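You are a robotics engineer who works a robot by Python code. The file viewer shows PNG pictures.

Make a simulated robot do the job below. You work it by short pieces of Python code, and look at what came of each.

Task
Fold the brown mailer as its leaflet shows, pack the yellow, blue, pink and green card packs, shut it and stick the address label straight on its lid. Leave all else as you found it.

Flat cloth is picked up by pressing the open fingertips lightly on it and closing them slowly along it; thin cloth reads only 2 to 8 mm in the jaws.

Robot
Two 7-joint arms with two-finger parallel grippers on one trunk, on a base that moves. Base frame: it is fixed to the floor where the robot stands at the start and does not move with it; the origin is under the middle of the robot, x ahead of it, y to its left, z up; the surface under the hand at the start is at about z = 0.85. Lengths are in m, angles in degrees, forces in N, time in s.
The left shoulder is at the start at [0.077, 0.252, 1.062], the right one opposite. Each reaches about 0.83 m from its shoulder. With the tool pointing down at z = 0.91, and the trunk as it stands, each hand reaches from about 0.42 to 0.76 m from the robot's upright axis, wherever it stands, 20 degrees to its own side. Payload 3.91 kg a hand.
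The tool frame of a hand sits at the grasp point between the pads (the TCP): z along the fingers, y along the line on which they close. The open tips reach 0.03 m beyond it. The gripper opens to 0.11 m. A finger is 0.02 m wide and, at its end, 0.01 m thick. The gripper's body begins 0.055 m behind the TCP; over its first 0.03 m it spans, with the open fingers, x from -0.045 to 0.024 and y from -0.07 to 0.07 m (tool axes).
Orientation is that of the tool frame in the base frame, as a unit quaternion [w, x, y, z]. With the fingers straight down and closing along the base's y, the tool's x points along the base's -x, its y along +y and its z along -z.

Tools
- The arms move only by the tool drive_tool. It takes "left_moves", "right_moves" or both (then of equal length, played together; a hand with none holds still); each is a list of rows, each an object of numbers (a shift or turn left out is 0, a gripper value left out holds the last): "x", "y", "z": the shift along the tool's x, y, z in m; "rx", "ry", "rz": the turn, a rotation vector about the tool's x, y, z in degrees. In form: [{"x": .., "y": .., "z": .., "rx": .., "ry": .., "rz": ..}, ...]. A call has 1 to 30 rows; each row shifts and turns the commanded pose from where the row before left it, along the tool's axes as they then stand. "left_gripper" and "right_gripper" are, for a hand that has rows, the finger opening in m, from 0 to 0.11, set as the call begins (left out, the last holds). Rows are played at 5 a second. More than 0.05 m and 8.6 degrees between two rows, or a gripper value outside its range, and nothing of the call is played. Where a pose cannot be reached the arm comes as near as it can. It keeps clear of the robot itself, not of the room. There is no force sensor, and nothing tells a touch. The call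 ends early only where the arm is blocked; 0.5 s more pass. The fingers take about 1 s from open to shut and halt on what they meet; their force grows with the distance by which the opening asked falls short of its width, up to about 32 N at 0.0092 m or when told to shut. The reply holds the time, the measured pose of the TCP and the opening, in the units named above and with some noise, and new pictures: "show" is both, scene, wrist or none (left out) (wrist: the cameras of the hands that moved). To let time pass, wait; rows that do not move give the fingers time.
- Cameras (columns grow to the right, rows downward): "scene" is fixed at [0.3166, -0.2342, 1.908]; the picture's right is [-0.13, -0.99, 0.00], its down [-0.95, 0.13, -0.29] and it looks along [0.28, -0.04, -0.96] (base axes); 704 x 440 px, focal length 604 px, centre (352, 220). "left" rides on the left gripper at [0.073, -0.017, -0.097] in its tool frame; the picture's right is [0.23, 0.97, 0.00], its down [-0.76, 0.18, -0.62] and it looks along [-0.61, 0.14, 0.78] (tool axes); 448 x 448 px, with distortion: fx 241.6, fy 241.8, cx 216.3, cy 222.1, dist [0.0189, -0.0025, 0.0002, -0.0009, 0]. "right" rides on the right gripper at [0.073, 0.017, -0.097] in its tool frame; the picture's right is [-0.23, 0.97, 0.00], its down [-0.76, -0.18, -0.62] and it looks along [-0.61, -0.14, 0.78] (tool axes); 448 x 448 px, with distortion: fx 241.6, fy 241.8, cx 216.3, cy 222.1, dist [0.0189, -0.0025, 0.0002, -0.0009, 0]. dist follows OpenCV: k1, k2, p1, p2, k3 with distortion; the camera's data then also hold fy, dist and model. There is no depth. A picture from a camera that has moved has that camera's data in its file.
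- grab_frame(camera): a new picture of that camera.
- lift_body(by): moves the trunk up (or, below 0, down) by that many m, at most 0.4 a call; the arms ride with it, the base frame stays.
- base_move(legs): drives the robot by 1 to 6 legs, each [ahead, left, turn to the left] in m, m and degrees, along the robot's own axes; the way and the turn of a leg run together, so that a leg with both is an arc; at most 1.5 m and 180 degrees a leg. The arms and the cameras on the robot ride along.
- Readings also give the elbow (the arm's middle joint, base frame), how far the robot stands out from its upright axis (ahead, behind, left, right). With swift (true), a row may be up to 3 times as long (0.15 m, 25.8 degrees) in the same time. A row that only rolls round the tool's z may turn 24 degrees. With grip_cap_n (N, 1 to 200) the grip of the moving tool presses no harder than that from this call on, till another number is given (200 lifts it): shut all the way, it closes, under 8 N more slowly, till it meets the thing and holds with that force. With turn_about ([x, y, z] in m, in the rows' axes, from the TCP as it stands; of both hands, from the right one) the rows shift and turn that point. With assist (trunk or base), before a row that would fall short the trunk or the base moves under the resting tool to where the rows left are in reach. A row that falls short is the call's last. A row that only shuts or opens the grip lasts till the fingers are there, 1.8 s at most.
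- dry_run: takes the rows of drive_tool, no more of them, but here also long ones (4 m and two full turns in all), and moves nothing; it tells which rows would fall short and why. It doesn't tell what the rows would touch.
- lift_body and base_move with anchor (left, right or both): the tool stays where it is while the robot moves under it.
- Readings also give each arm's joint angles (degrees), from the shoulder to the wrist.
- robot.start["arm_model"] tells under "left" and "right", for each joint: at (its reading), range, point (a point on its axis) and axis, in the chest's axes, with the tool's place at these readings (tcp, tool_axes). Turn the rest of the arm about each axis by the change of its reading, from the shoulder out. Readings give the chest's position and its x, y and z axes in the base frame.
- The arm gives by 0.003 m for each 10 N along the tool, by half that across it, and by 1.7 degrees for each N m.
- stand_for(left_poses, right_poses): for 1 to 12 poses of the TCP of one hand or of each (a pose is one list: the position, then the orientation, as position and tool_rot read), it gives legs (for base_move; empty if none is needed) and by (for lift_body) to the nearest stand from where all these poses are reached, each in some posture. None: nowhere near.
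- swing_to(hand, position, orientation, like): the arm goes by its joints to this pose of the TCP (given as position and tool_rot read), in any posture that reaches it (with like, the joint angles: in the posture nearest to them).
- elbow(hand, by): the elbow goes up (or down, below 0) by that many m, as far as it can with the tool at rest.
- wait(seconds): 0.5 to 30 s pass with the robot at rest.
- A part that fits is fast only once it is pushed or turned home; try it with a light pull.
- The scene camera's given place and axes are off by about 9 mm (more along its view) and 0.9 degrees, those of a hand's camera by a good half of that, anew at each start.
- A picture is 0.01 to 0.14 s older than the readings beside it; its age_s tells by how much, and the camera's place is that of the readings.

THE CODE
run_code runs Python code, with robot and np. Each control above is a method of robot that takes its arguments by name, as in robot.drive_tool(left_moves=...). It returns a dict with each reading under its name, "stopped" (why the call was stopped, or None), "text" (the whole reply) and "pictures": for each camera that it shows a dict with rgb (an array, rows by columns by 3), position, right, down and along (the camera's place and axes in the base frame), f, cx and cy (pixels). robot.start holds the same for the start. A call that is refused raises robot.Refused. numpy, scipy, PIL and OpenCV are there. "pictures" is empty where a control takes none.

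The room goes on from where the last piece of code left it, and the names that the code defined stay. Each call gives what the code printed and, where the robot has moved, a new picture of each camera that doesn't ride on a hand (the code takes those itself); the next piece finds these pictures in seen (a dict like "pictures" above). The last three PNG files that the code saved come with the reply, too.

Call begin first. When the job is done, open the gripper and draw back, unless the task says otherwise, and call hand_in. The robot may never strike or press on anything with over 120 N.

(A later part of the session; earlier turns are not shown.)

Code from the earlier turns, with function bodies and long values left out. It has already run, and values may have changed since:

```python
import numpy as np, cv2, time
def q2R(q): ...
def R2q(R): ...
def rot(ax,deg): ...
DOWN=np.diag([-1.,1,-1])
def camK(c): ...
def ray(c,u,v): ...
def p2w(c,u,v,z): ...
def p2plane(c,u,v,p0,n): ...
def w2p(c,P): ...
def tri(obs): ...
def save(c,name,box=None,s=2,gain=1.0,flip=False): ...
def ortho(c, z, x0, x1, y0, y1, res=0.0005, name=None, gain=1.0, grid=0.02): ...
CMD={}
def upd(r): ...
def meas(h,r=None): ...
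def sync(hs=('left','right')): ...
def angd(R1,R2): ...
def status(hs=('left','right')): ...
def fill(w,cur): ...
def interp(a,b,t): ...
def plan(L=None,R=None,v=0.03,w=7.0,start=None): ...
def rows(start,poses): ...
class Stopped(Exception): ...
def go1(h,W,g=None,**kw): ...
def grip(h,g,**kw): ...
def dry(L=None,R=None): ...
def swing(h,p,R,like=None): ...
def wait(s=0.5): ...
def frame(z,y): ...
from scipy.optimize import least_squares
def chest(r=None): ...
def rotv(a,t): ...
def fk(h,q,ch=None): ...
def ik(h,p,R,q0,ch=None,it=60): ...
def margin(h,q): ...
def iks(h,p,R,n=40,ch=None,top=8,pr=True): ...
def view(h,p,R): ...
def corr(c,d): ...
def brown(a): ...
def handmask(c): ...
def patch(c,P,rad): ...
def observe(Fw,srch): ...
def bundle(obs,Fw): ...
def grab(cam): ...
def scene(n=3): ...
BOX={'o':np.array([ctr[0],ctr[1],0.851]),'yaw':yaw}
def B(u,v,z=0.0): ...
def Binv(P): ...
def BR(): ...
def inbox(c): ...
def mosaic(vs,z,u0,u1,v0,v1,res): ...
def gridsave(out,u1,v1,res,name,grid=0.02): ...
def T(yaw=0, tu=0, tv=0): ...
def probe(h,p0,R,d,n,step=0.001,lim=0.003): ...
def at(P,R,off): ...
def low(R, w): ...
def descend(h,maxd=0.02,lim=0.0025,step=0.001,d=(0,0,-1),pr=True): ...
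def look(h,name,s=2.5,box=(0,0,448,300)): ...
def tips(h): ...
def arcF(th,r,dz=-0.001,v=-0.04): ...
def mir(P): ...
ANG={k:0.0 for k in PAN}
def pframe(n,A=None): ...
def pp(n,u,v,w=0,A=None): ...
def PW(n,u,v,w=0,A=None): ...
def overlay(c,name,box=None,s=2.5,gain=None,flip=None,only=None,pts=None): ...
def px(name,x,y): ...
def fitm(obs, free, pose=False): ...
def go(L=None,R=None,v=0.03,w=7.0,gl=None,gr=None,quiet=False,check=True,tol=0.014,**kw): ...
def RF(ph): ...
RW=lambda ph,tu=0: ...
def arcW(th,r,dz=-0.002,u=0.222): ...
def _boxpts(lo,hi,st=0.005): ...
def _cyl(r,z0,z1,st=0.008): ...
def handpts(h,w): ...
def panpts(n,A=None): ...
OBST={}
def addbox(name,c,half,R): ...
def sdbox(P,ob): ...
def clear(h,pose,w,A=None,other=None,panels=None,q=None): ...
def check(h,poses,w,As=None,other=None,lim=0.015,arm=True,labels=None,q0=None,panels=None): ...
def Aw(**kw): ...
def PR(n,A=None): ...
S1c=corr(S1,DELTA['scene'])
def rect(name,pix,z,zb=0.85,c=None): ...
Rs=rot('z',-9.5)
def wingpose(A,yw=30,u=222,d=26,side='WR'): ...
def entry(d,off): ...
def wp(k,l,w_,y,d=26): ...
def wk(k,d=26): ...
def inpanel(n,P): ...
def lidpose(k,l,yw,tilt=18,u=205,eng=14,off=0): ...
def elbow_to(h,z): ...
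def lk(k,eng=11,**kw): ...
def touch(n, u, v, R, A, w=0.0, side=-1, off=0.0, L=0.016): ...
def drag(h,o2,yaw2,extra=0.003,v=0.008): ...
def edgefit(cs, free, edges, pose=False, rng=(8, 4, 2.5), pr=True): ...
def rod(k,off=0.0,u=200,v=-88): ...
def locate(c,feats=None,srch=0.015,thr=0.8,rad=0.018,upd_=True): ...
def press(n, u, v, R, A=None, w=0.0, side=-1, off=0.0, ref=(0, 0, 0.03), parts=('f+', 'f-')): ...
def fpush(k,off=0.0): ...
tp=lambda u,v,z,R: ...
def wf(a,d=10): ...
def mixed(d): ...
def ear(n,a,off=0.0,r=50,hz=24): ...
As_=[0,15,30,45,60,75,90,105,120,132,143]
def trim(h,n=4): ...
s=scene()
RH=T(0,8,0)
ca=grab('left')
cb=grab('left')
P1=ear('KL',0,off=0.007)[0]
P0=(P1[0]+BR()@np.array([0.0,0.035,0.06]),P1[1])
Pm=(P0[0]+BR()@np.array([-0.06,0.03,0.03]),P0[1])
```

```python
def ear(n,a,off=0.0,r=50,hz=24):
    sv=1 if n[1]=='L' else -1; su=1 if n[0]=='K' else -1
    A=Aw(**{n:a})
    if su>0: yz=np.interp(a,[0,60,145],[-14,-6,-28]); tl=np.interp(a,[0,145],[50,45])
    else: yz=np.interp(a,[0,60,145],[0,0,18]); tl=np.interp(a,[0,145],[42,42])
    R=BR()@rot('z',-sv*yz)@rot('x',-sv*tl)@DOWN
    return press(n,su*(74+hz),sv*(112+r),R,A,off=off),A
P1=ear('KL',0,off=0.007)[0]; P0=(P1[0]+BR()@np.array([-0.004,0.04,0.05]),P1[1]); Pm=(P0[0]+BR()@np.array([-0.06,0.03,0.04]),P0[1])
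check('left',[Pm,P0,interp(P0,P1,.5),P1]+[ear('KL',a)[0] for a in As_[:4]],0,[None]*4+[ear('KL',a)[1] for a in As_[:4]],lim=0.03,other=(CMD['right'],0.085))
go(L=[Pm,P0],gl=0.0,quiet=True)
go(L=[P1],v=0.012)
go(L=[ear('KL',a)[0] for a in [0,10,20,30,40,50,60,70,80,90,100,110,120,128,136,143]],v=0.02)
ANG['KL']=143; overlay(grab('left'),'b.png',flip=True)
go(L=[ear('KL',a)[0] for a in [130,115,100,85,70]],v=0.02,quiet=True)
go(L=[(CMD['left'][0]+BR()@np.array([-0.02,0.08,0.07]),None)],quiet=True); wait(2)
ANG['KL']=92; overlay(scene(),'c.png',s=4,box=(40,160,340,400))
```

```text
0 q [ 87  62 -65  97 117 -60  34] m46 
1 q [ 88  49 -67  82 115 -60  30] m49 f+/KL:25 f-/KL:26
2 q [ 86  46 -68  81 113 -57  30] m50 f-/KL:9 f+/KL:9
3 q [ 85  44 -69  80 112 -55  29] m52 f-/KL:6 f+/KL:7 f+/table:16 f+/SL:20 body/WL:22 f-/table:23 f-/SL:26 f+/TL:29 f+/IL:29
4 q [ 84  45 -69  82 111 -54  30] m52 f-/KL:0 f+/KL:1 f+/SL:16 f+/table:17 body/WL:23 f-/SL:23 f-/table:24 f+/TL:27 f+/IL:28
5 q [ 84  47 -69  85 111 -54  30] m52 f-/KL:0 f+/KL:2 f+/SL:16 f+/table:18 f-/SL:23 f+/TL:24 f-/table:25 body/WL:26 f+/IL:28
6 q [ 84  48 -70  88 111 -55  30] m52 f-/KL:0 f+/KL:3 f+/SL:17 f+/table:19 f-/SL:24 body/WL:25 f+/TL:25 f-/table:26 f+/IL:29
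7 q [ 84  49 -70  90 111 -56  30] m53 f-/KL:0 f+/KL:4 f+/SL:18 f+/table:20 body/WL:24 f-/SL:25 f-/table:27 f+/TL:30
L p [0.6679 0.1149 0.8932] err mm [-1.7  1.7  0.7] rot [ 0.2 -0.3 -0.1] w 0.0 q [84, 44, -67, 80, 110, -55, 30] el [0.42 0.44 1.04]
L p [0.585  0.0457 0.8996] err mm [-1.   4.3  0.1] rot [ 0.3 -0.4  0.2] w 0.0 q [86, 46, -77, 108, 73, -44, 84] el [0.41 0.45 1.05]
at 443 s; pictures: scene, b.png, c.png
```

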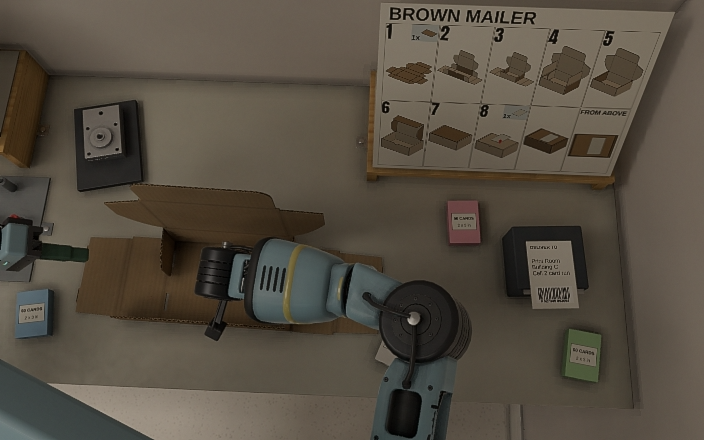

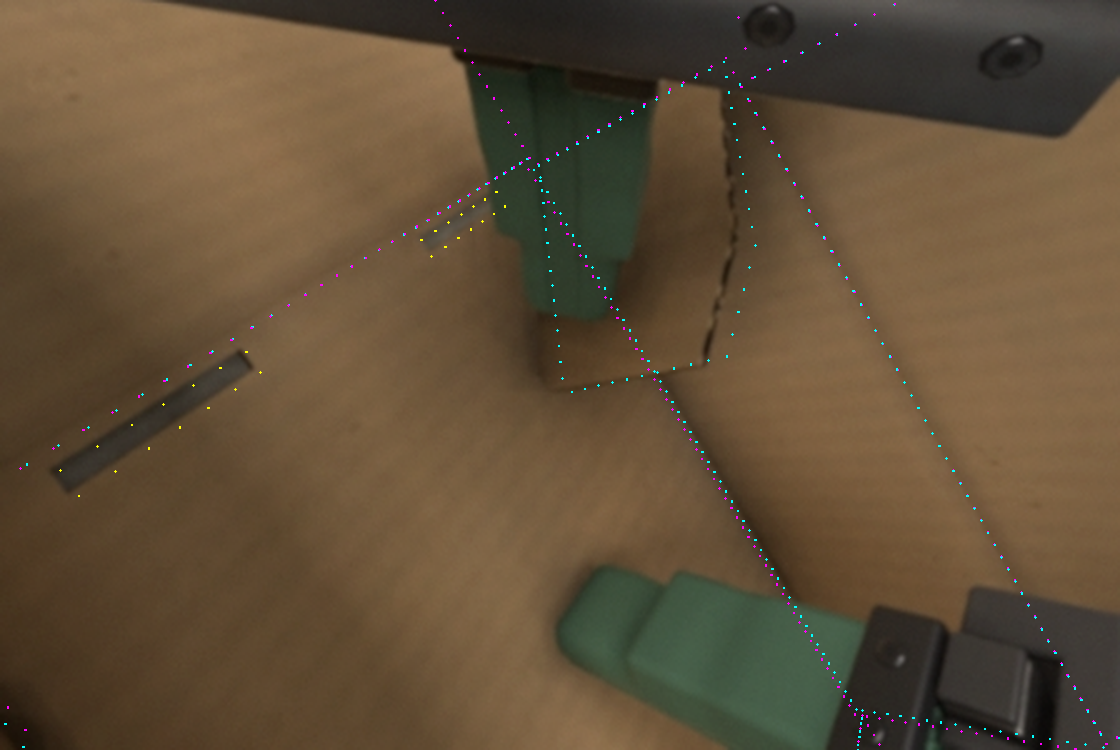

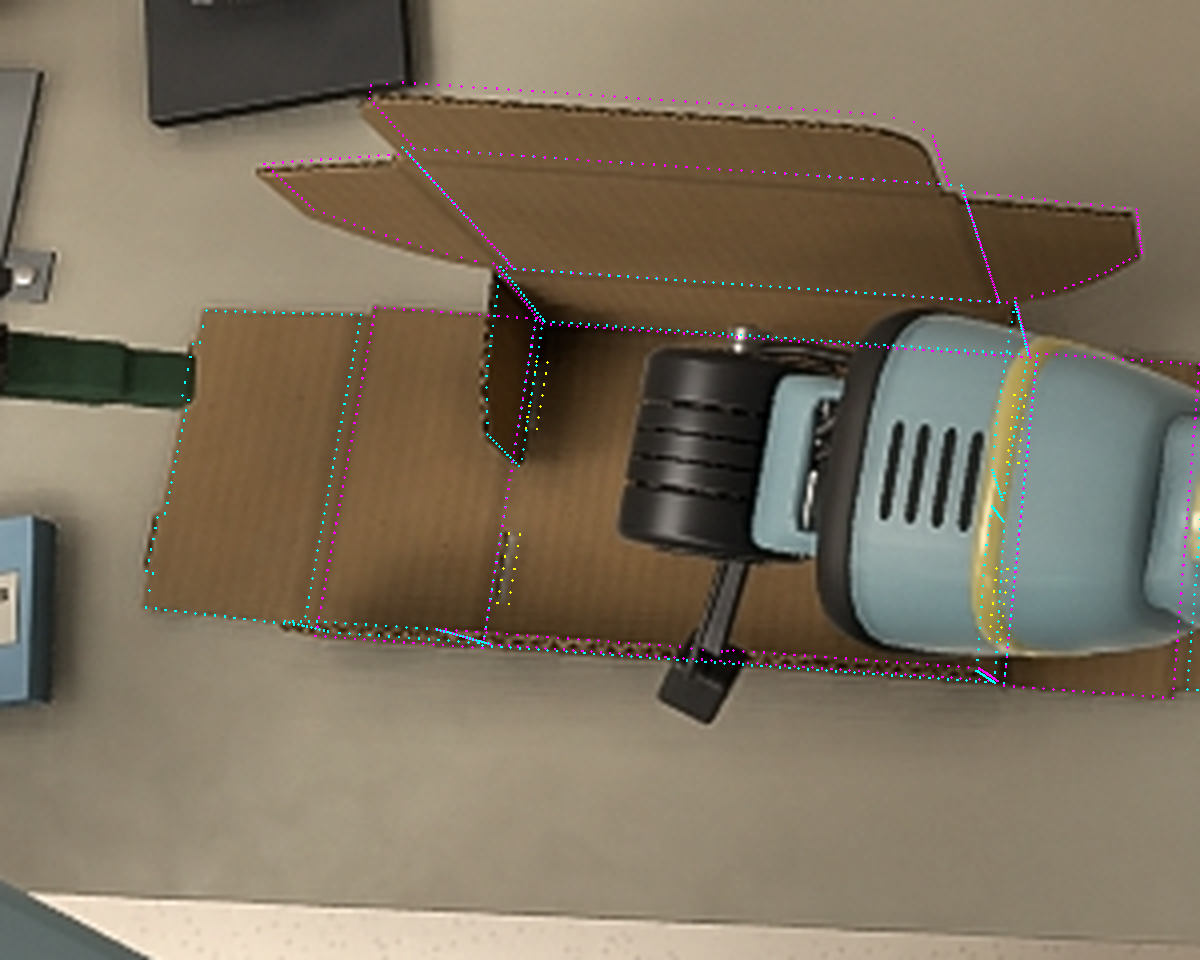

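```python
ANG.update(KL=90,K=86.5)
P1=ear('FL',0,off=0.007)[0]; P0=(P1[0]+BR()@np.array([-0.004,0.035,0.055]),P1[1])
go(L=[(P0[0]+[0.03,0,0.04],P0[1]),P0],quiet=True)
go(L=[P1],v=0.015)
go(L=[ear('FL',a)[0] for a in [0,10,20,30,40,50,60,70,80,90,100,110,120,129,138,146]],v=0.02)
go(L=[ear('FL',a)[0] for a in [130,115,100,85,70]],v=0.02,quiet=True)
go(L=[(CMD['left'][0]+BR()@np.array([0.0,0.10,0.08]),None)],quiet=True)
go(R=[(CMD['right'][0]+[0,0,0.11],None),(B(-0.02,-0.27,0.16),T(60,0,15))],quiet=True)
ANG['FL']=92; s=scene(); locate(s,thr=0.85); overlay(s,'c.png',s=4,box=(60,160,400,380))
```

```text
L p [0.4824 0.1495 0.8958] err mm [-0.7  1.2 -0.9] rot [ 0.  -0.2 -0.3] w 0.0 q [81, 65, -74, 119, 102, -53, 39] el [0.34 0.53 1.08]
L p [0.5303 0.0569 0.9011] err mm [1.3 4.9 1.9] rot [ 0.4 -0.2 -0.3] w 0.0 q [88, 41, -75, 97, 107, -69, 26] el [0.43 0.42 1.05]
n 4 / 5 shift mm [-0.8  0. ] turn -0.19 res [ 0.8  0.7 15.4  0.3  0.4]
at 456 s; pictures: scene, c.png
```

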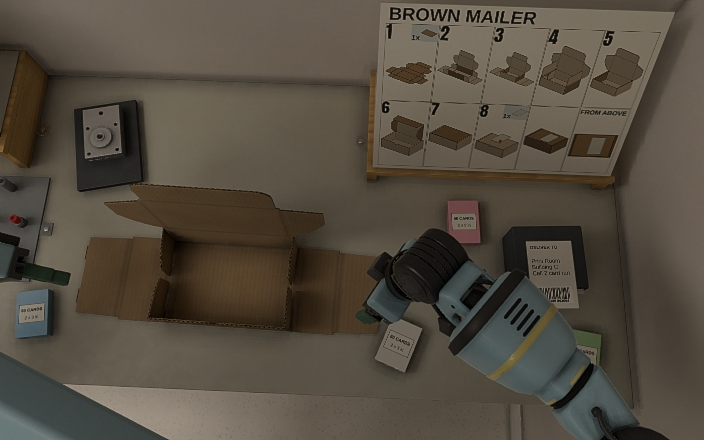

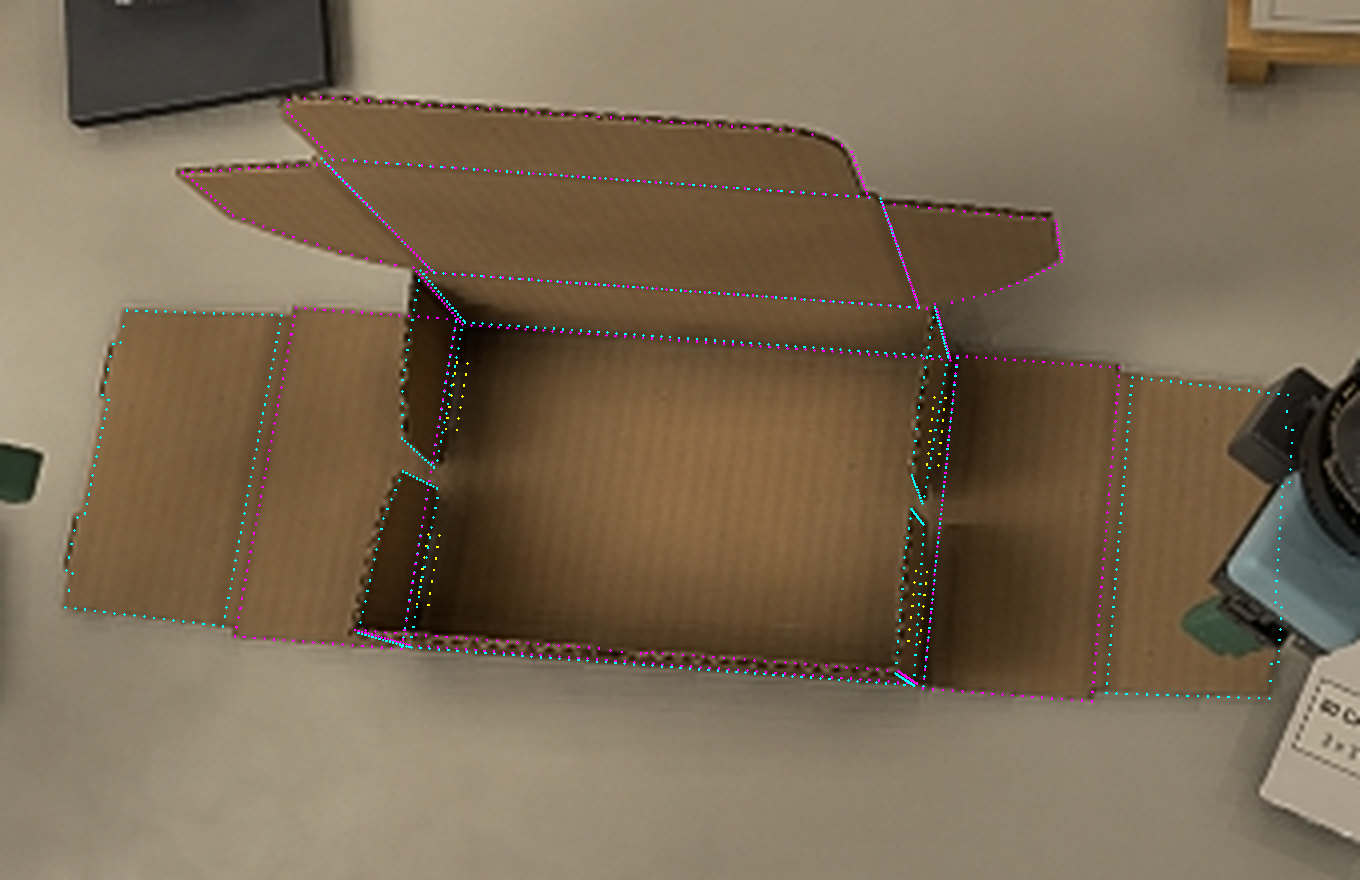

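```python
def sideA(sd,th,be): return Aw(**{'S'+sd:th,'T'+sd:be/2,'I'+sd:be/2})
def flift(sd,psi,c,ph,u=0.0,dz=-0.0025):
    sv=1 if sd=='L' else -1; t=np.radians(psi)
    return at(B(u,sv*(0.115+c*np.cos(t)),dz+c*np.sin(t)),T(0,0,-sv*ph),(0,sv*0.035,0.03))
FLK=[(0,.154,3),(0,.150,3),(0,.147,3),(3.5,.1465,3),(9,.1455,3),(16,.1445,4),(24,.143,8),(32,.142,12),(40,.141,16),(48,.140,20),(55,.139,24)]
def fA(sd,psi,c):
    be=min(2*np.degrees(np.arccos(min(1,c/0.151))),2*psi); return sideA(sd,psi-be/2,be)
HB=lambda sv: tp(0.0,sv*0.045,0.004,T(-90*sv,0,-10*sv))
check('left',[HB(1)],0.06,lim=0.03)
check('right',[flift('R',0,.159,3)]+[flift('R',*k) for k in FLK],0.07,[None]+[fA('R',*k[:2]) for k in FLK],lim=0.02,other=(HB(1),0.06))
```

```text
0 q [ 97  24 -83  96  78 -82 -22] m32 f+/base:1 f-/base:1 f+/table:2 f-/table:2 body/lid:20 body/F:21 body/K:22 body/WL:23 wrist/lid:24
0 q [ 120   49 -114  108   89  -68   60] m32 f-/table:-3 f+/IR:-1 f+/TR:0 f+/table:1 f+/SR:5 f-/IR:7
1 q [ 120   48 -114  107   89  -68   61] m33 f-/table:-3 f+/TR:-1 f+/IR:-1 f+/SR:0 f+/table:1 f-/IR:2
2 q [ 120   47 -114  107   89  -68   61] m33 f-/table:-3 f+/IR:-1 f+/TR:-1 f+/SR:0 f-/IR:0 f+/table:1
3 q [ 120   47 -114  107   89  -68   62] m33 f-/table:-3 f+/TR:-1 f+/SR:0 f-/IR:0 f+/table:1 f+/IR:2
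4 q [ 121   47 -113  108   90  -68   62] m33 f-/IR:0 f-/table:6 f+/TR:8 f+/SR:8 f+/IR:8 f+/table:10
5 q [ 123   47 -113  108   92  -70   62] m34 f-/IR:0 f-/table:20
6 q [ 124   48 -111  109   94  -71   62] m35 f-/IR:0
7 q [ 125   49 -109  109   97  -70   60] m34 f-/IR:-1
8 q [ 126   51 -107  110  100  -69   59] m34 f-/IR:-1
9 q [ 126   51 -105  110  103  -68   58] m34 f-/IR:-1
10 q [ 126   52 -103  110  106  -67   57] m34 f-/IR:0
11 q [ 125   52 -101  110  109  -65   56] m34 f-/IR:0
at 456 s; pictures: none, as the robot has not moved
```

```python
def hold(h,u=0.0,v=0.045,w=0.06,dz=-0.004,lean=10):
    sv=1 if h=='left' else -1; R=T(-90*sv,0,-lean*sv)
    go1(h,[tp(u,sv*(v+0.015),0.11,R)],g=w,quiet=True)
    go1(h,[tp(u,sv*v,0.07,R),tp(u,sv*v,0.011,R)],quiet=True)
    go1(h,[tp(u,sv*v,dz,R)],v=0.005,quiet=True); tips(h)
go(L=[(B(-0.02,0.2,0.17),T(-45,0,-15))],quiet=True)
hold('left')
P0=flift('R',0,.159,3,dz=0.004)
go(R=[(P0[0]+[0,0,0.08],P0[1]),P0],gr=0.07,quiet=True)
go(R=[flift('R',0,.159,3,dz=-0.003)],v=0.003); tips('right')
overlay(grab('right'),'a.png',flip=True)
```

```text
left tips (box mm) [array([31.1, 47.2,  4.9]), array([-28.2,  47.2,   4.6])]
R p [ 0.491  -0.2844  0.8813] err mm [ 0.  -0.1  2.5] rot [-0.1  0.1 -0. ] w 0.0699 q [118, 48, -112, 106, 89, -68, 60] el [ 0.28 -0.49  1.17]
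right tips (box mm) [array([   0. , -204.3,    3.1]), array([  -0. , -274.1,   -0.4])]
at 467 s; pictures: scene, a.png
```

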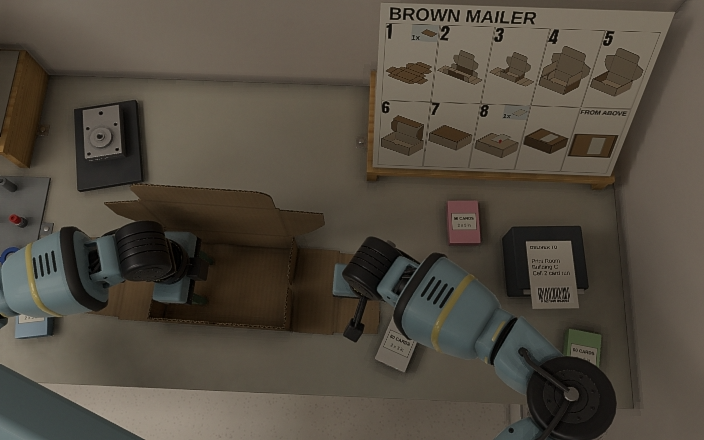

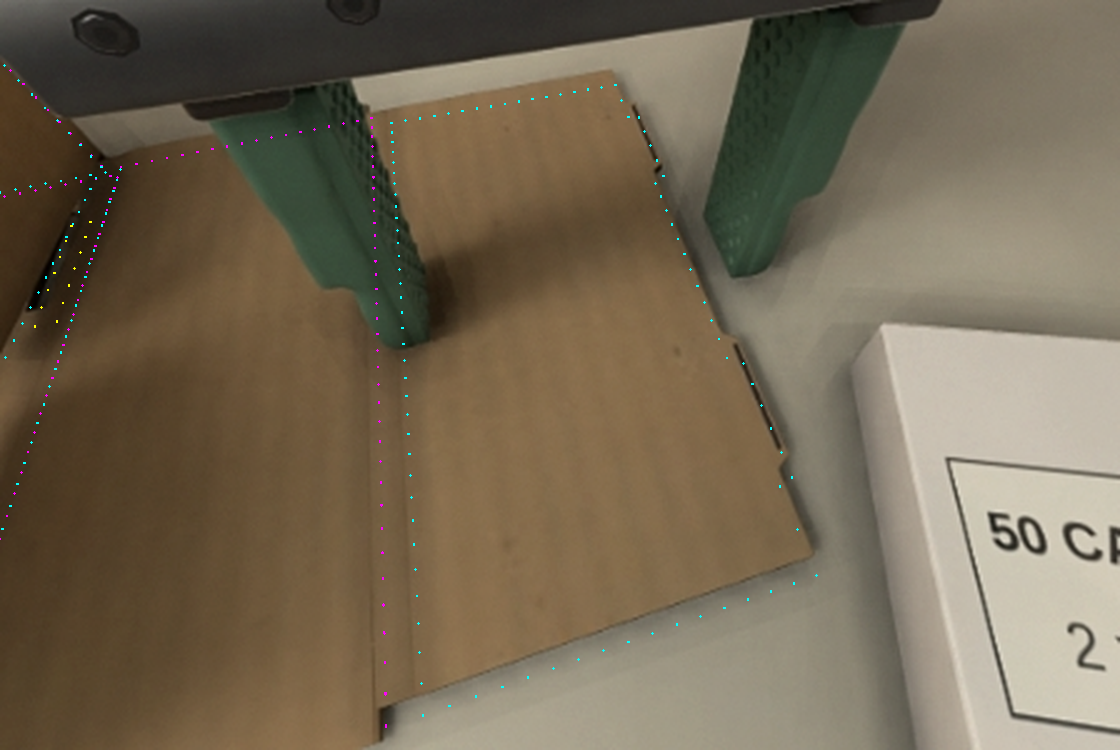

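```python
fitm([('a.png',612,70,'IR',68,-266),('a.png',813,555,'IR',-68,-266),('a.png',380,742,'SR',-75,-189),('c.png',123,310,'IL',68,266),('c.png',66,607,'IL',-68,266)],[],pose=True)
go(R=[flift('R',*k) for k in FLK],v=0.04,w=8); tips('right'); tips('left')
ANG.update(fA('R',55,.139)); overlay(grab('right'),'a.png',flip=True); overlay(grab('left'),'b.png',flip=True)
```

```text
{} {'o': array([ 0.5408, -0.0483,  0.85  ]), 'yaw': np.float64(-11.24266702976969)} res [ 0.8 -4.4  2.3 -1.1 -2.5  1.2  0.6  0.1 -0.1  0. ]
R p [ 0.5059 -0.2189  1.0025] err mm [-0.8  1.  -0.5] rot [ 0.1 -0.1 -0. ] w 0.0701 q [122, 51, -100, 109, 108, -65, 55] el [ 0.26 -0.5   1.2 ]
right tips (box mm) [array([  -0.9, -129.8,  139.5]), array([  -0.9, -193.8,  110.8])]
left tips (box mm) [array([29.7, 46.5,  4.9]), array([-29.6,  46.8,   4.6])]
at 471 s; pictures: scene, a.png, b.png
```

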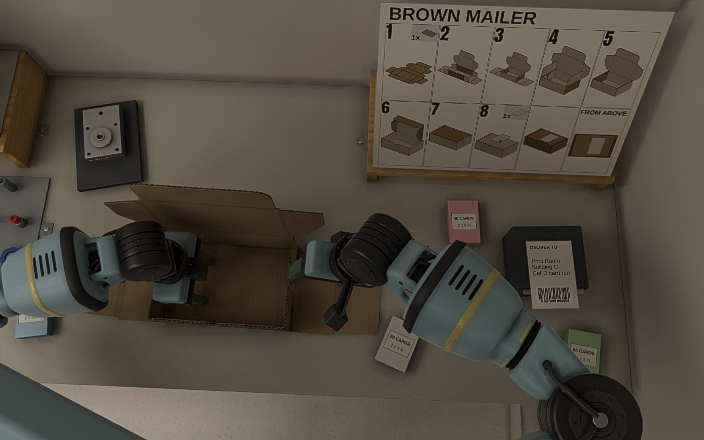

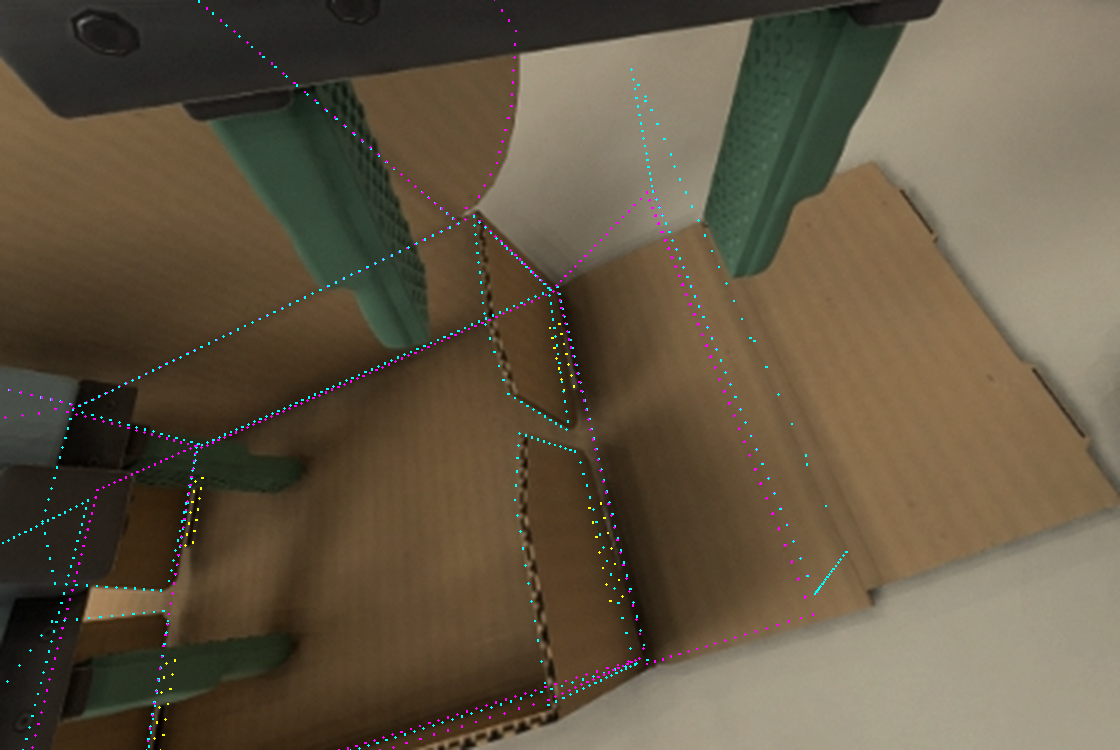

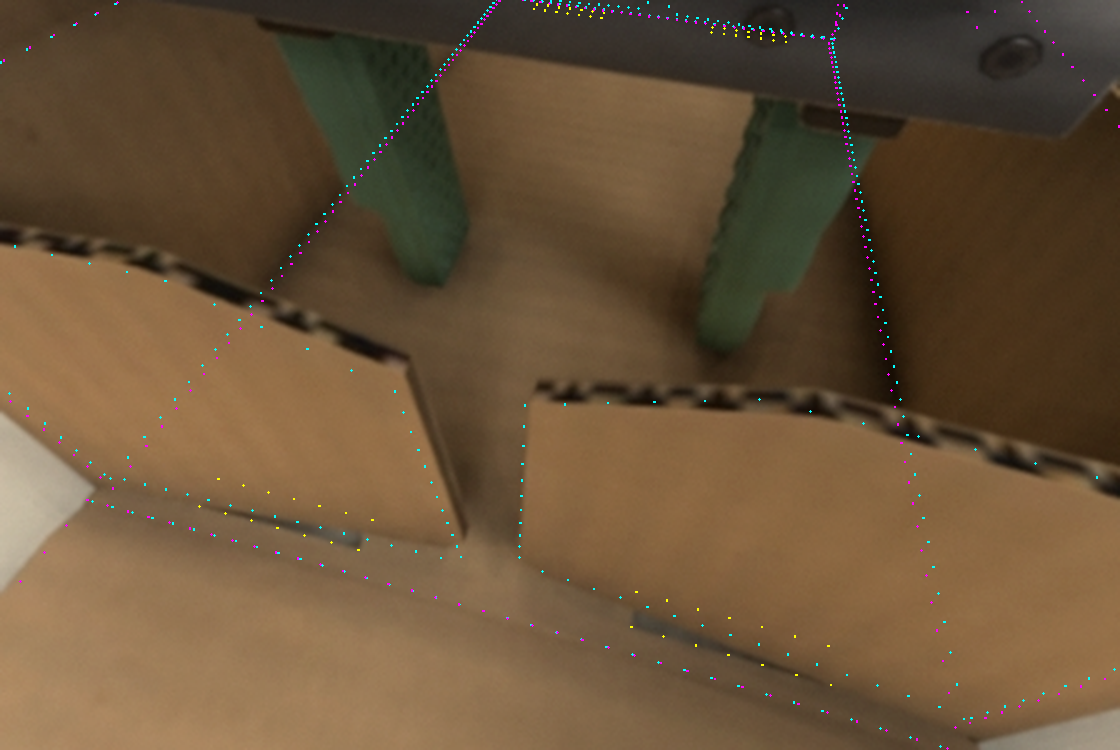

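```python
ANG.update(sideA('R',0,0))
def flift2(sd,psi,r,ph,u=0.0,dz=-0.0025):
    sv=1 if sd=='L' else -1; t=np.radians(psi)
    return at(B(u,sv*(0.192+r*np.cos(t)),dz+r*np.sin(t)),T(0,0,-sv*ph),(0,sv*0.035,0.03))
go(R=[flift2('R',45,.11,10),flift2('R',0,.084,3,dz=0.02),flift2('R',0,.082,3,dz=0.004)],quiet=True)
go(R=[flift2('R',0,.082,3,dz=-0.003)],v=0.003); tips('right')
overlay(grab('right'),'b.png',flip=True)
FK2=[(0,.077,3),(0,.073,3),(0,.0695,3),(7,.0685,3),(19,.068,3),(33,.067,5),(47,.0655,10),(60,.064,16),(70,.062,20)]
go(R=[flift2('R',*k) for k in FK2],v=0.04,w=8); tips('right'); tips('left')
ANG.update(sideA('R',0,68)); overlay(grab('right'),'a.png',flip=True)
```

```text
R p [ 0.4938 -0.2833  0.882 ] err mm [-0.1  1.   3.2] rot [-0.5 -0.  -0.1] w 0.0701 q [118, 48, -112, 106, 89, -69, 60] el [ 0.28 -0.49  1.17]
right tips (box mm) [array([  -0.1, -203.3,    3.6]), array([  -0.3, -273.3,    0.5])]
R p [ 0.5035 -0.2386  0.9564] err mm [-0.1 -3.4 10.5] rot [-1.8  0.1 -0.4] w 0.0704 q [121, 51, -104, 108, 102, -65, 56] el [ 0.27 -0.5   1.18]
right tips (box mm) [array([   0.9, -151.1,   88.9]), array([   0.5, -218. ,   66.9])]
left tips (box mm) [array([28.1, 47.2,  3.9]), array([-31.5,  47.5,   3.7])]
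at 476 s; pictures: scene, b.png, a.png
```

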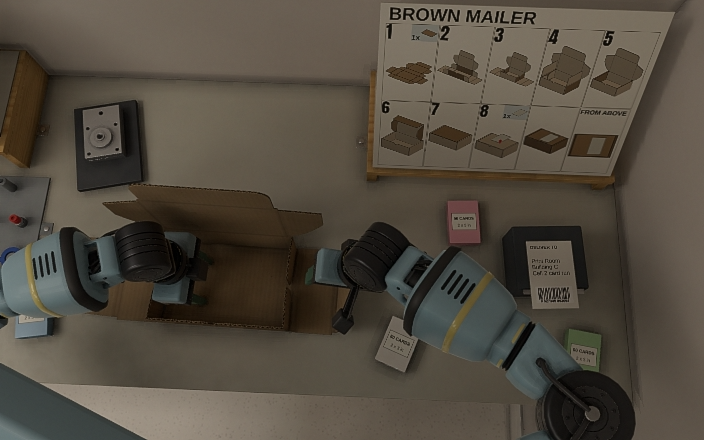

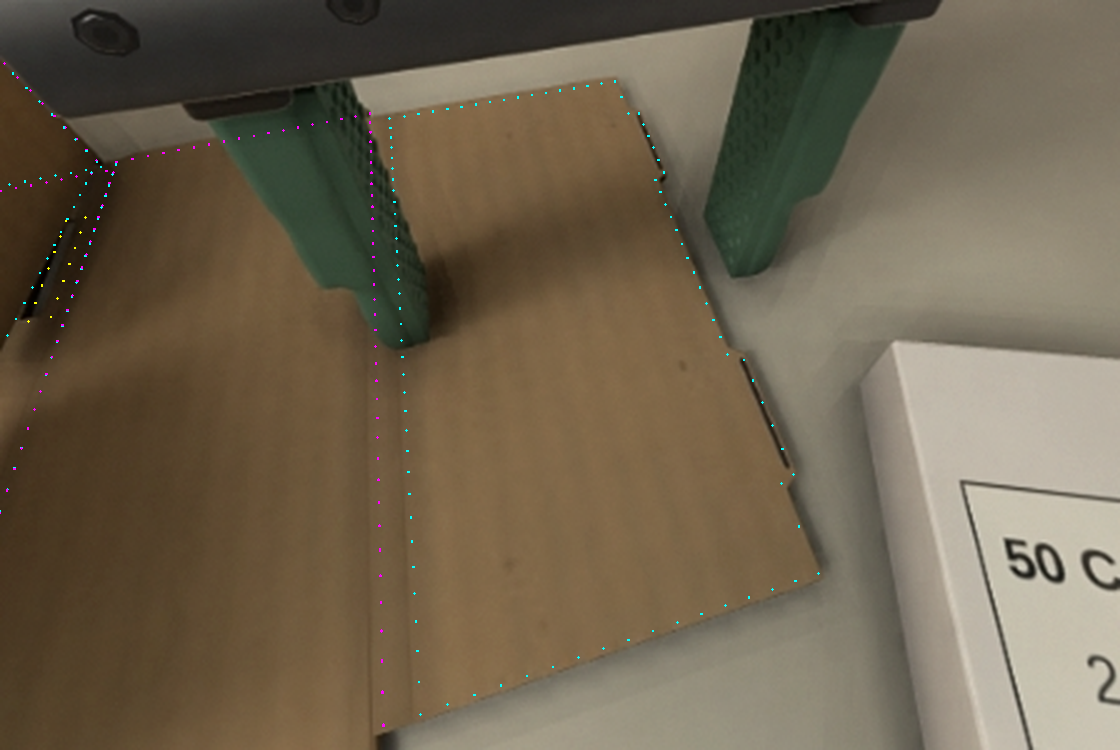

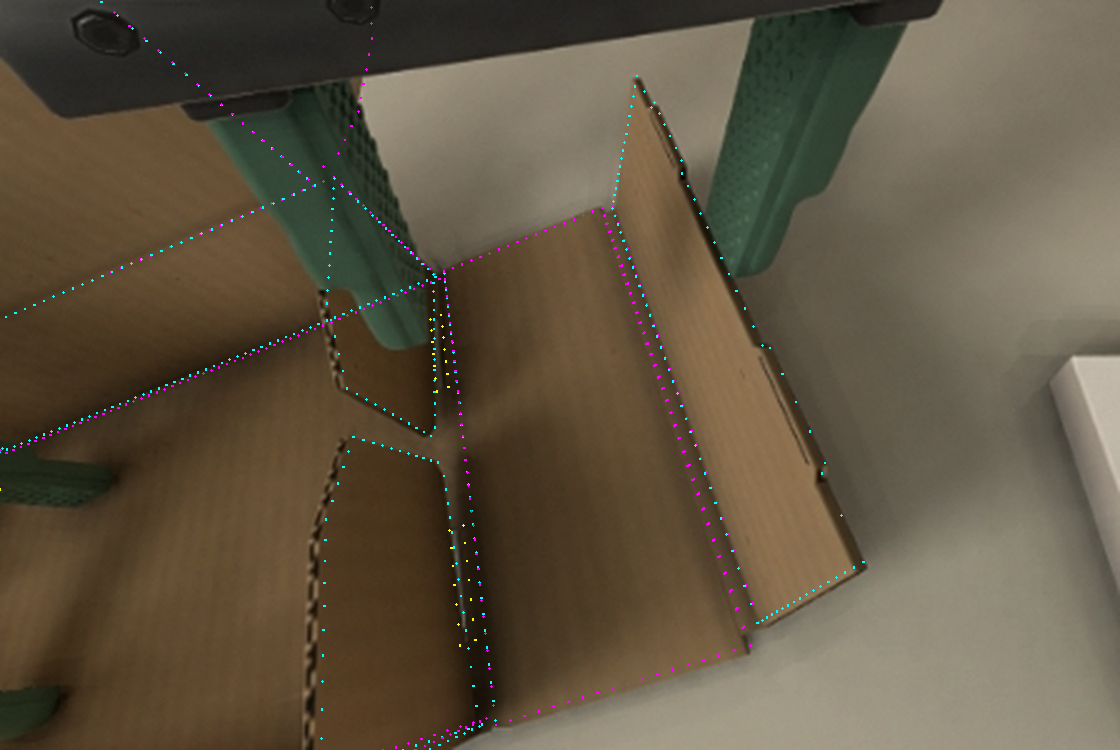

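```python
go(R=[flift2('R',66,.074,20),flift2('R',50,.076,20),flift2('R',35,.078,20),flift2('R',25,.095,20)],v=0.012); wait(1.5)
ANG.update(sideA('R',0,32)); overlay(grab('right'),'a.png',flip=True); overlay(scene(),'c.png',s=4,box=(140,160,440,400))
```

```text
R p [ 0.4893 -0.2975  0.9282] err mm [-1.7  1.4  0.4] rot [ 0.   0.  -0.3] w 0.0702 q [118, 60, -105, 107, 103, -64, 45] el [ 0.22 -0.52  1.17]
at 479 s; pictures: scene, a.png, c.png
```

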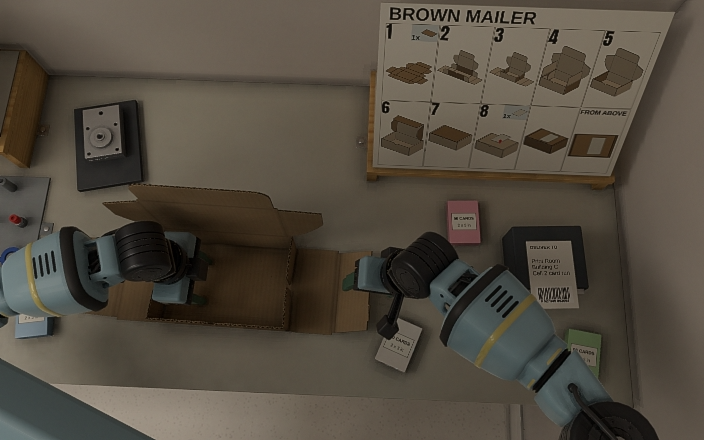

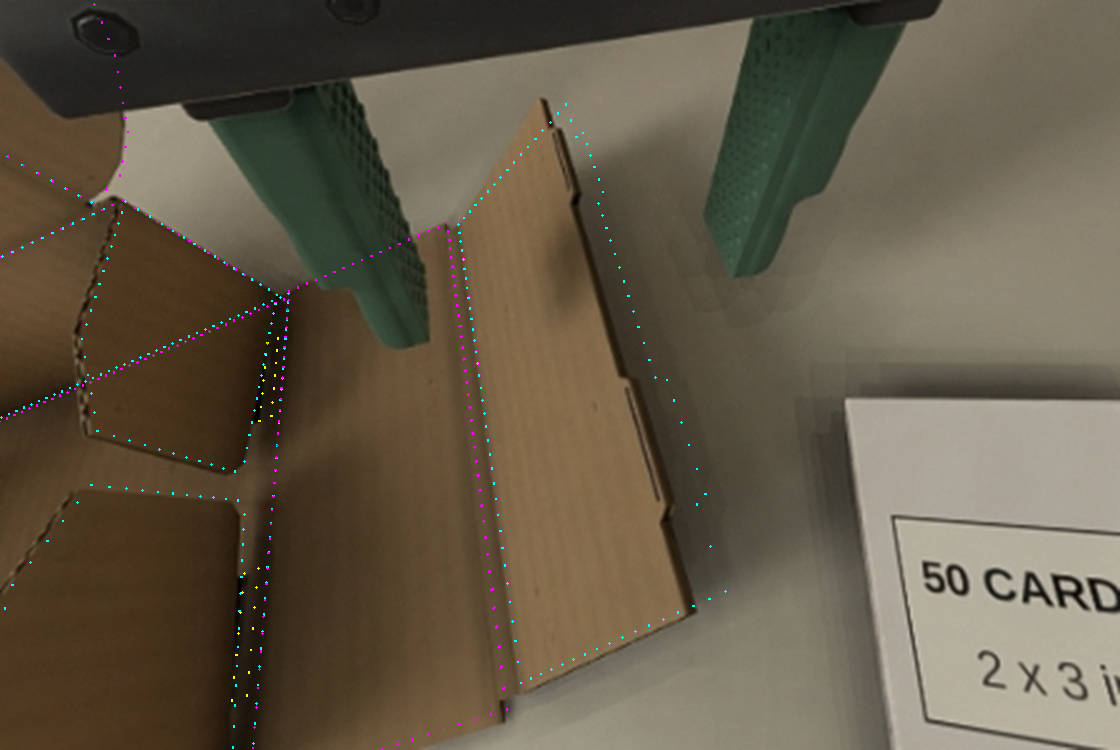

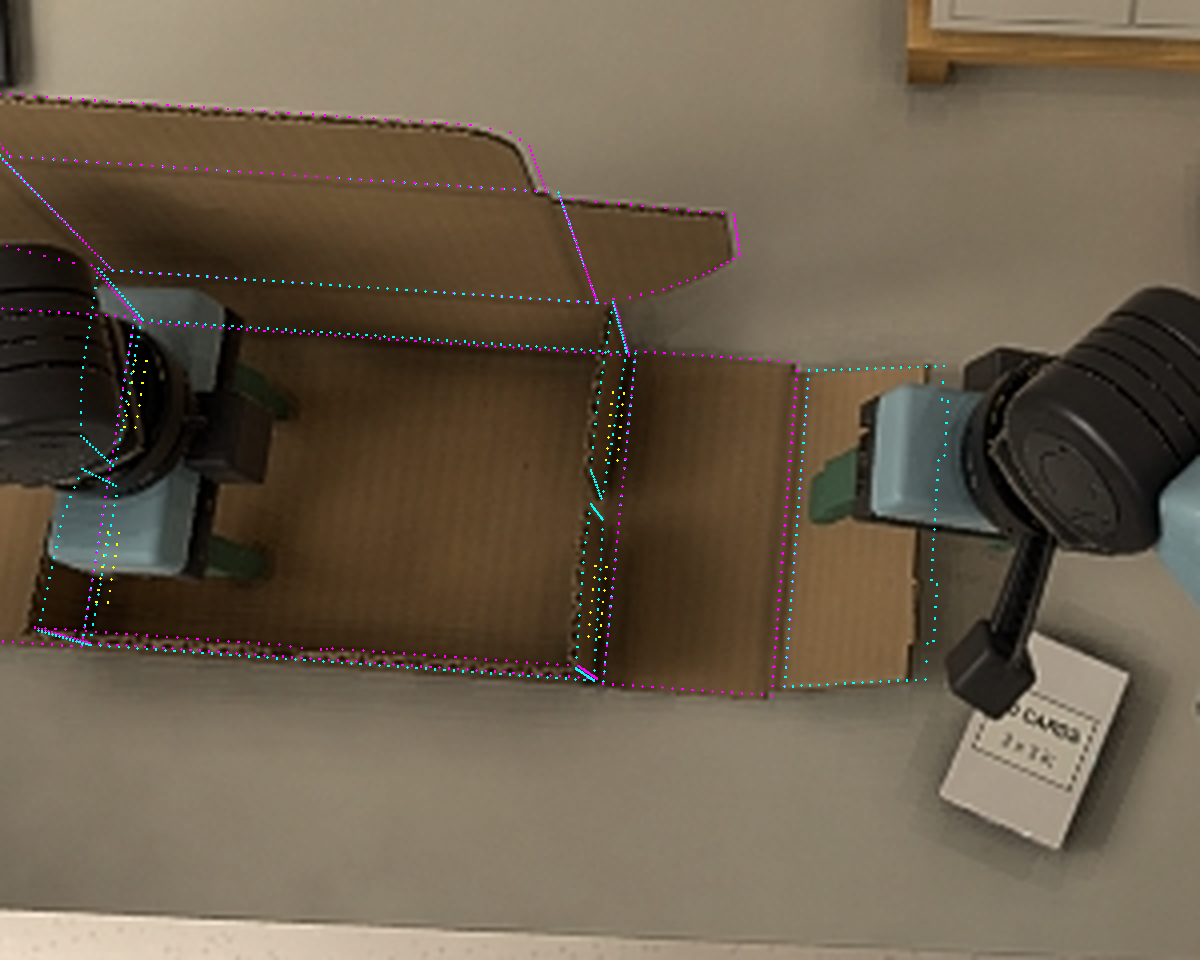

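```python
BOX['o']=B(0,0.001,0)
fitm([('a.png',543,98,'IR',68,-266),('a.png',693,612,'IR',-68,-266)],['TR'])
be0=ANG['TR']+ANG['IR']; ANG.update(sideA('R',0,be0)); print(be0)
def raise_(sd,th,be,off=0.0,r=222,tl=None):
    sv=1 if sd=='L' else -1; A=sideA(sd,th,be)
    R=T(0,0,-sv*(tl if tl is not None else np.interp(th,[0,40,90],[50,50,28])))
    return press('I'+sd,0,sv*r,R,A,off=off,ref=(0,0,0.03)),A
ths=[0,8,16,25,35,45,55,65,75,83,90]
bef=lambda th: be0+np.interp(th,[0,20],[0,5])
check('right',[raise_('R',t,bef(t))[0] for t in ths],0,[raise_('R',t,bef(t))[1] for t in ths],labels=ths,lim=0.02,other=(CMD['left'],0.06))
```

```text
{'TR': 22.4} {'o': array([ 0.541 , -0.0473,  0.85  ]), 'yaw': np.float64(-11.24266702976969)} res [ 0.2 -0.1  1.   4.7]
38.43723464577806
0 q [ 98  64 -97  96 134 -49   7] m29 f-/table:-2 f+/IR:0 f+/table:6 body/table:16 f-/IR:16
8 q [100  64 -97  99 133 -49  11] m30 f+/IR:0 f-/IR:12 f-/table:19
16 q [102  64 -97 100 132 -49  14] m31 f+/IR:0 f-/IR:9
25 q [104  64 -97 102 132 -49  17] m32 f+/IR:0 f-/IR:8
35 q [106  63 -97 104 131 -49  20] m33 f+/IR:0 f-/IR:8
45 q [110  62 -98 105 127 -49  27] m36 f+/IR:1 f-/IR:7
55 q [ 114   59 -100  107  122  -50   35] m36 f+/IR:0 f-/IR:6
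65 q [ 118   55 -102  108  117  -51   43] m35 f+/IR:0 f-/IR:5
75 q [ 121   50 -104  108  113  -52   51] m35 f+/IR:0 f-/IR:4 f-/TR:20
83 q [ 123   46 -105  108  111  -53   56] m35 f+/IR:0 f-/IR:4 f-/TR:19
90 q [ 124   43 -106  107  109  -54   60] m36 f+/IR:0 f-/IR:3 f-/TR:18
at 479 s; pictures: none, as the robot has not moved
```

```python
rr=lambda sd,th,**k: raise_(sd,th,bef(th),r=227,**k)
P1=rr('R',0,off=0.003)[0]; P1=(P1[0]+[0,0,0.003],P1[1]); P0=(P1[0]+BR()@np.array([0,-0.03,0.004]),P1[1]); Pm=(P0[0]+[0,0,0.05],P0[1])
check('right',[Pm,P0,P1],0,lim=0.025)
go(R=[(CMD['right'][0]+BR()@np.array([0,-0.02,0.04]),None)],quiet=True)
go(R=[Pm,P0],gr=0.0,quiet=True)
go(R=[P1]+[rr('R',t)[0] for t in (3,8,14,20,27,34,41,48,55,62,69,75,80,84)],v=0.015)
ANG.update(sideA('R',84,bef(84))); overlay(grab('right'),'a.png',flip=True); overlay(scene(),'c.png',s=4,box=(140,160,440,400))
```

```text
0 q [105  69 -97  98 136 -56   9] m28 f-/IR:19 f+/IR:20
1 q [ 99  67 -98  94 137 -53   3] m26 f-/table:6 f+/table:14 f+/IR:22 body/table:24
2 q [100  64 -99  96 135 -49   6] m28 f+/IR:1 f-/table:2 f+/table:10 f-/IR:17 body/table:20
R p [ 0.5176 -0.1656  0.9862] err mm [ 0.1 -0.   1.5] rot [ 0.   0.2 -0.2] w 0.0 q [126, 45, -107, 108, 112, -53, 56] el [ 0.29 -0.48  1.2 ]
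at 487 s; pictures: scene, a.png, c.png
```

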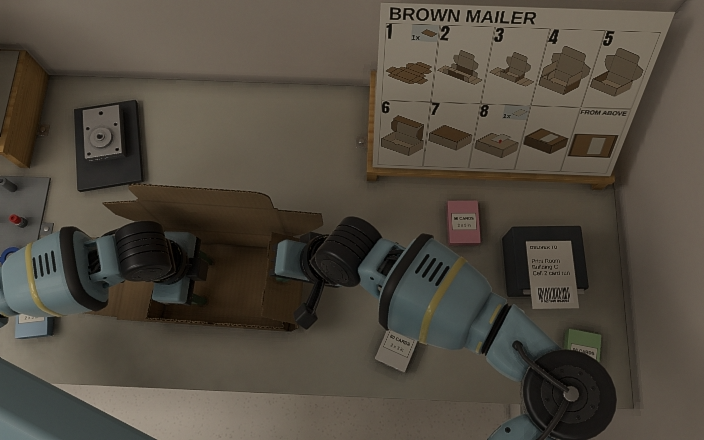

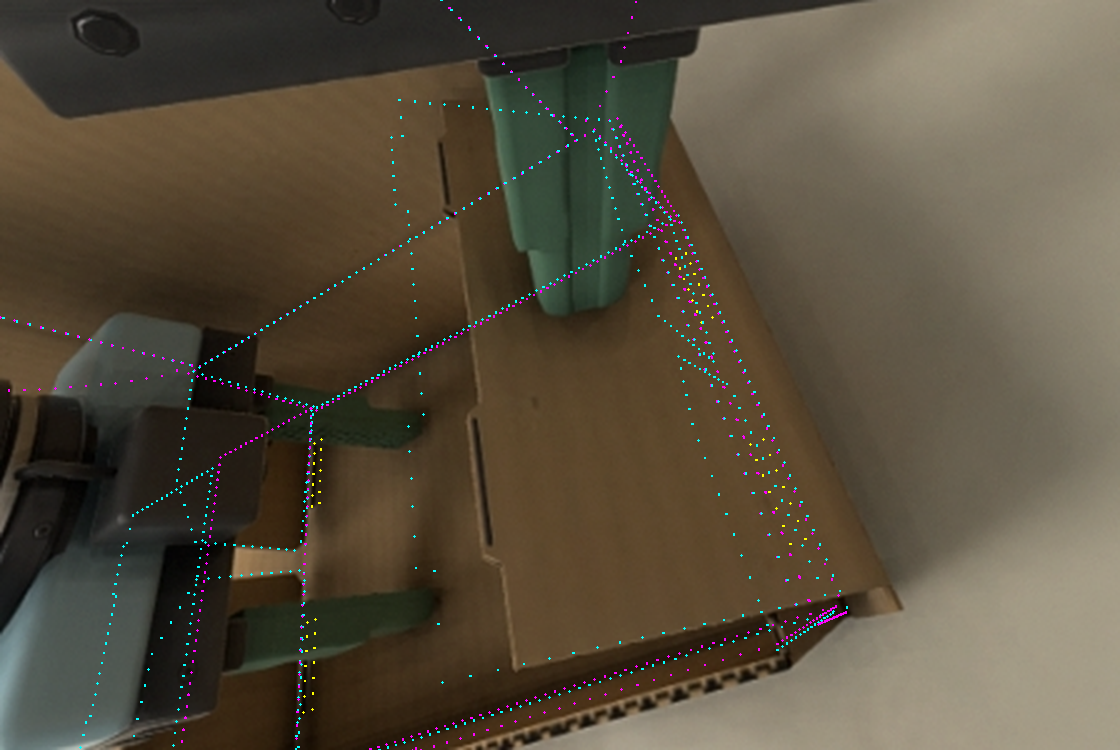

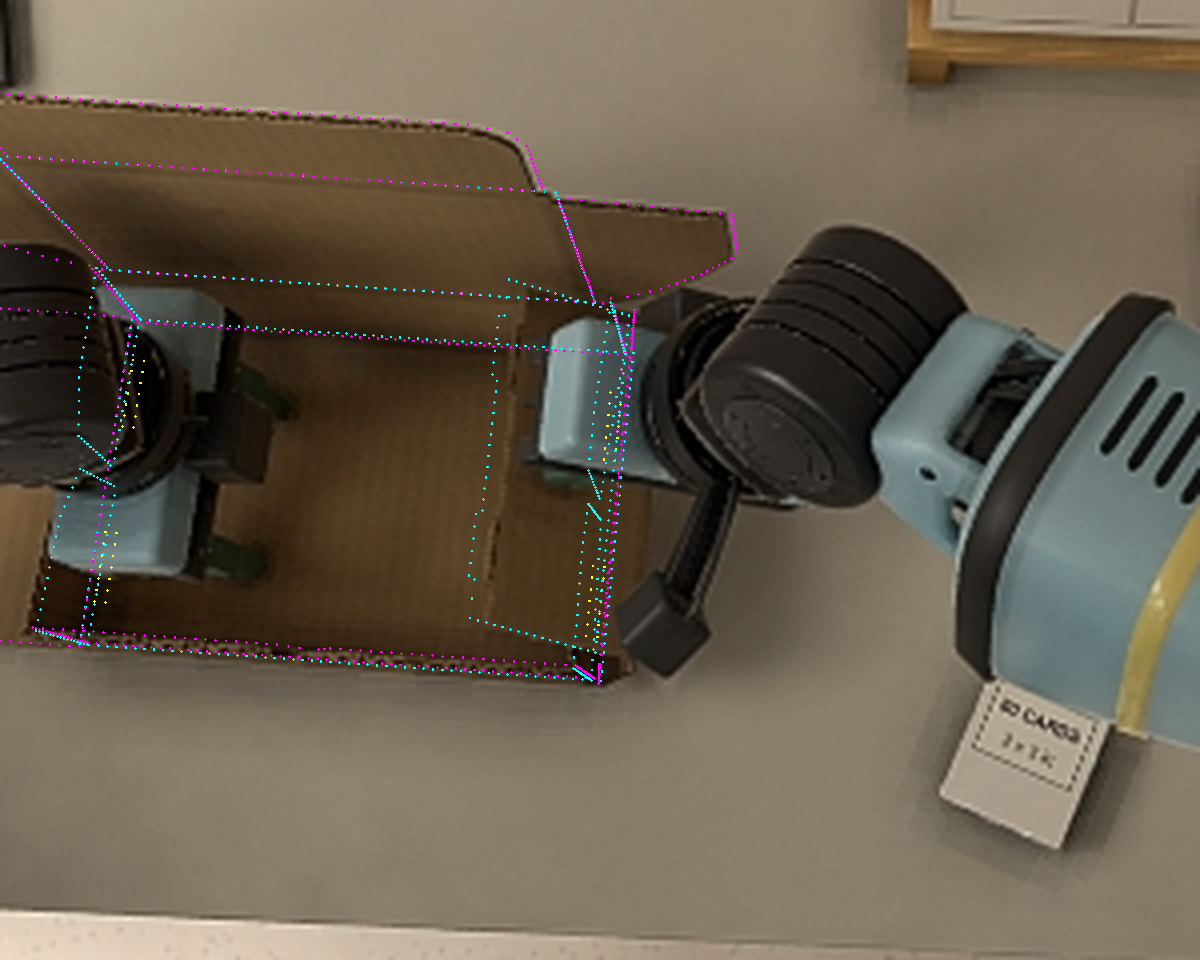

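```python
def fitside(sd,obs):
    O=[(px(n,x,y),p,u,v) for n,x,y,p,u,v in obs]
    def f(x):
        ANG.update(sideA(sd,x[0],x[1])); return np.ravel([w2p(c,PW(p,u,v,0))[0]-(a,b) for (c,a,b),p,u,v in O])
    s=least_squares(f,[ANG['S'+sd],ANG['T'+sd]+ANG['I'+sd]]); f(s.x); print('theta,beta',s.x,np.round(s.fun,1)); return s.x
fitside('R',[('a.png',515,668,'IR',-68,-266),('a.png',442,103,'IR',68,-266),('a.png',903,608,'SR',-75,-189)])
p,R=meas('right'); print(inpanel('IR',p+R[:,2]*0.03))
go(R=[rr('R',t)[0] for t in (75,65,55,45,35,25)],v=0.02,quiet=True)
go(R=[(CMD['right'][0]+BR()@np.array([0,-0.03,0.05]),T(0,0,30))],quiet=True); wait(1.5)
ANG.update(sideA('R',37,40)); overlay(grab('right'),'a.png',flip=True); overlay(scene(),'c.png',s=4,box=(140,160,440,400))
```

```text
theta,beta [72.3402 63.9926] [-1.   2.6  0.2 -1.   2.6  2.6]
[   0.1 -239.8   -2.5]
at 492 s; pictures: scene, a.png, c.png
```

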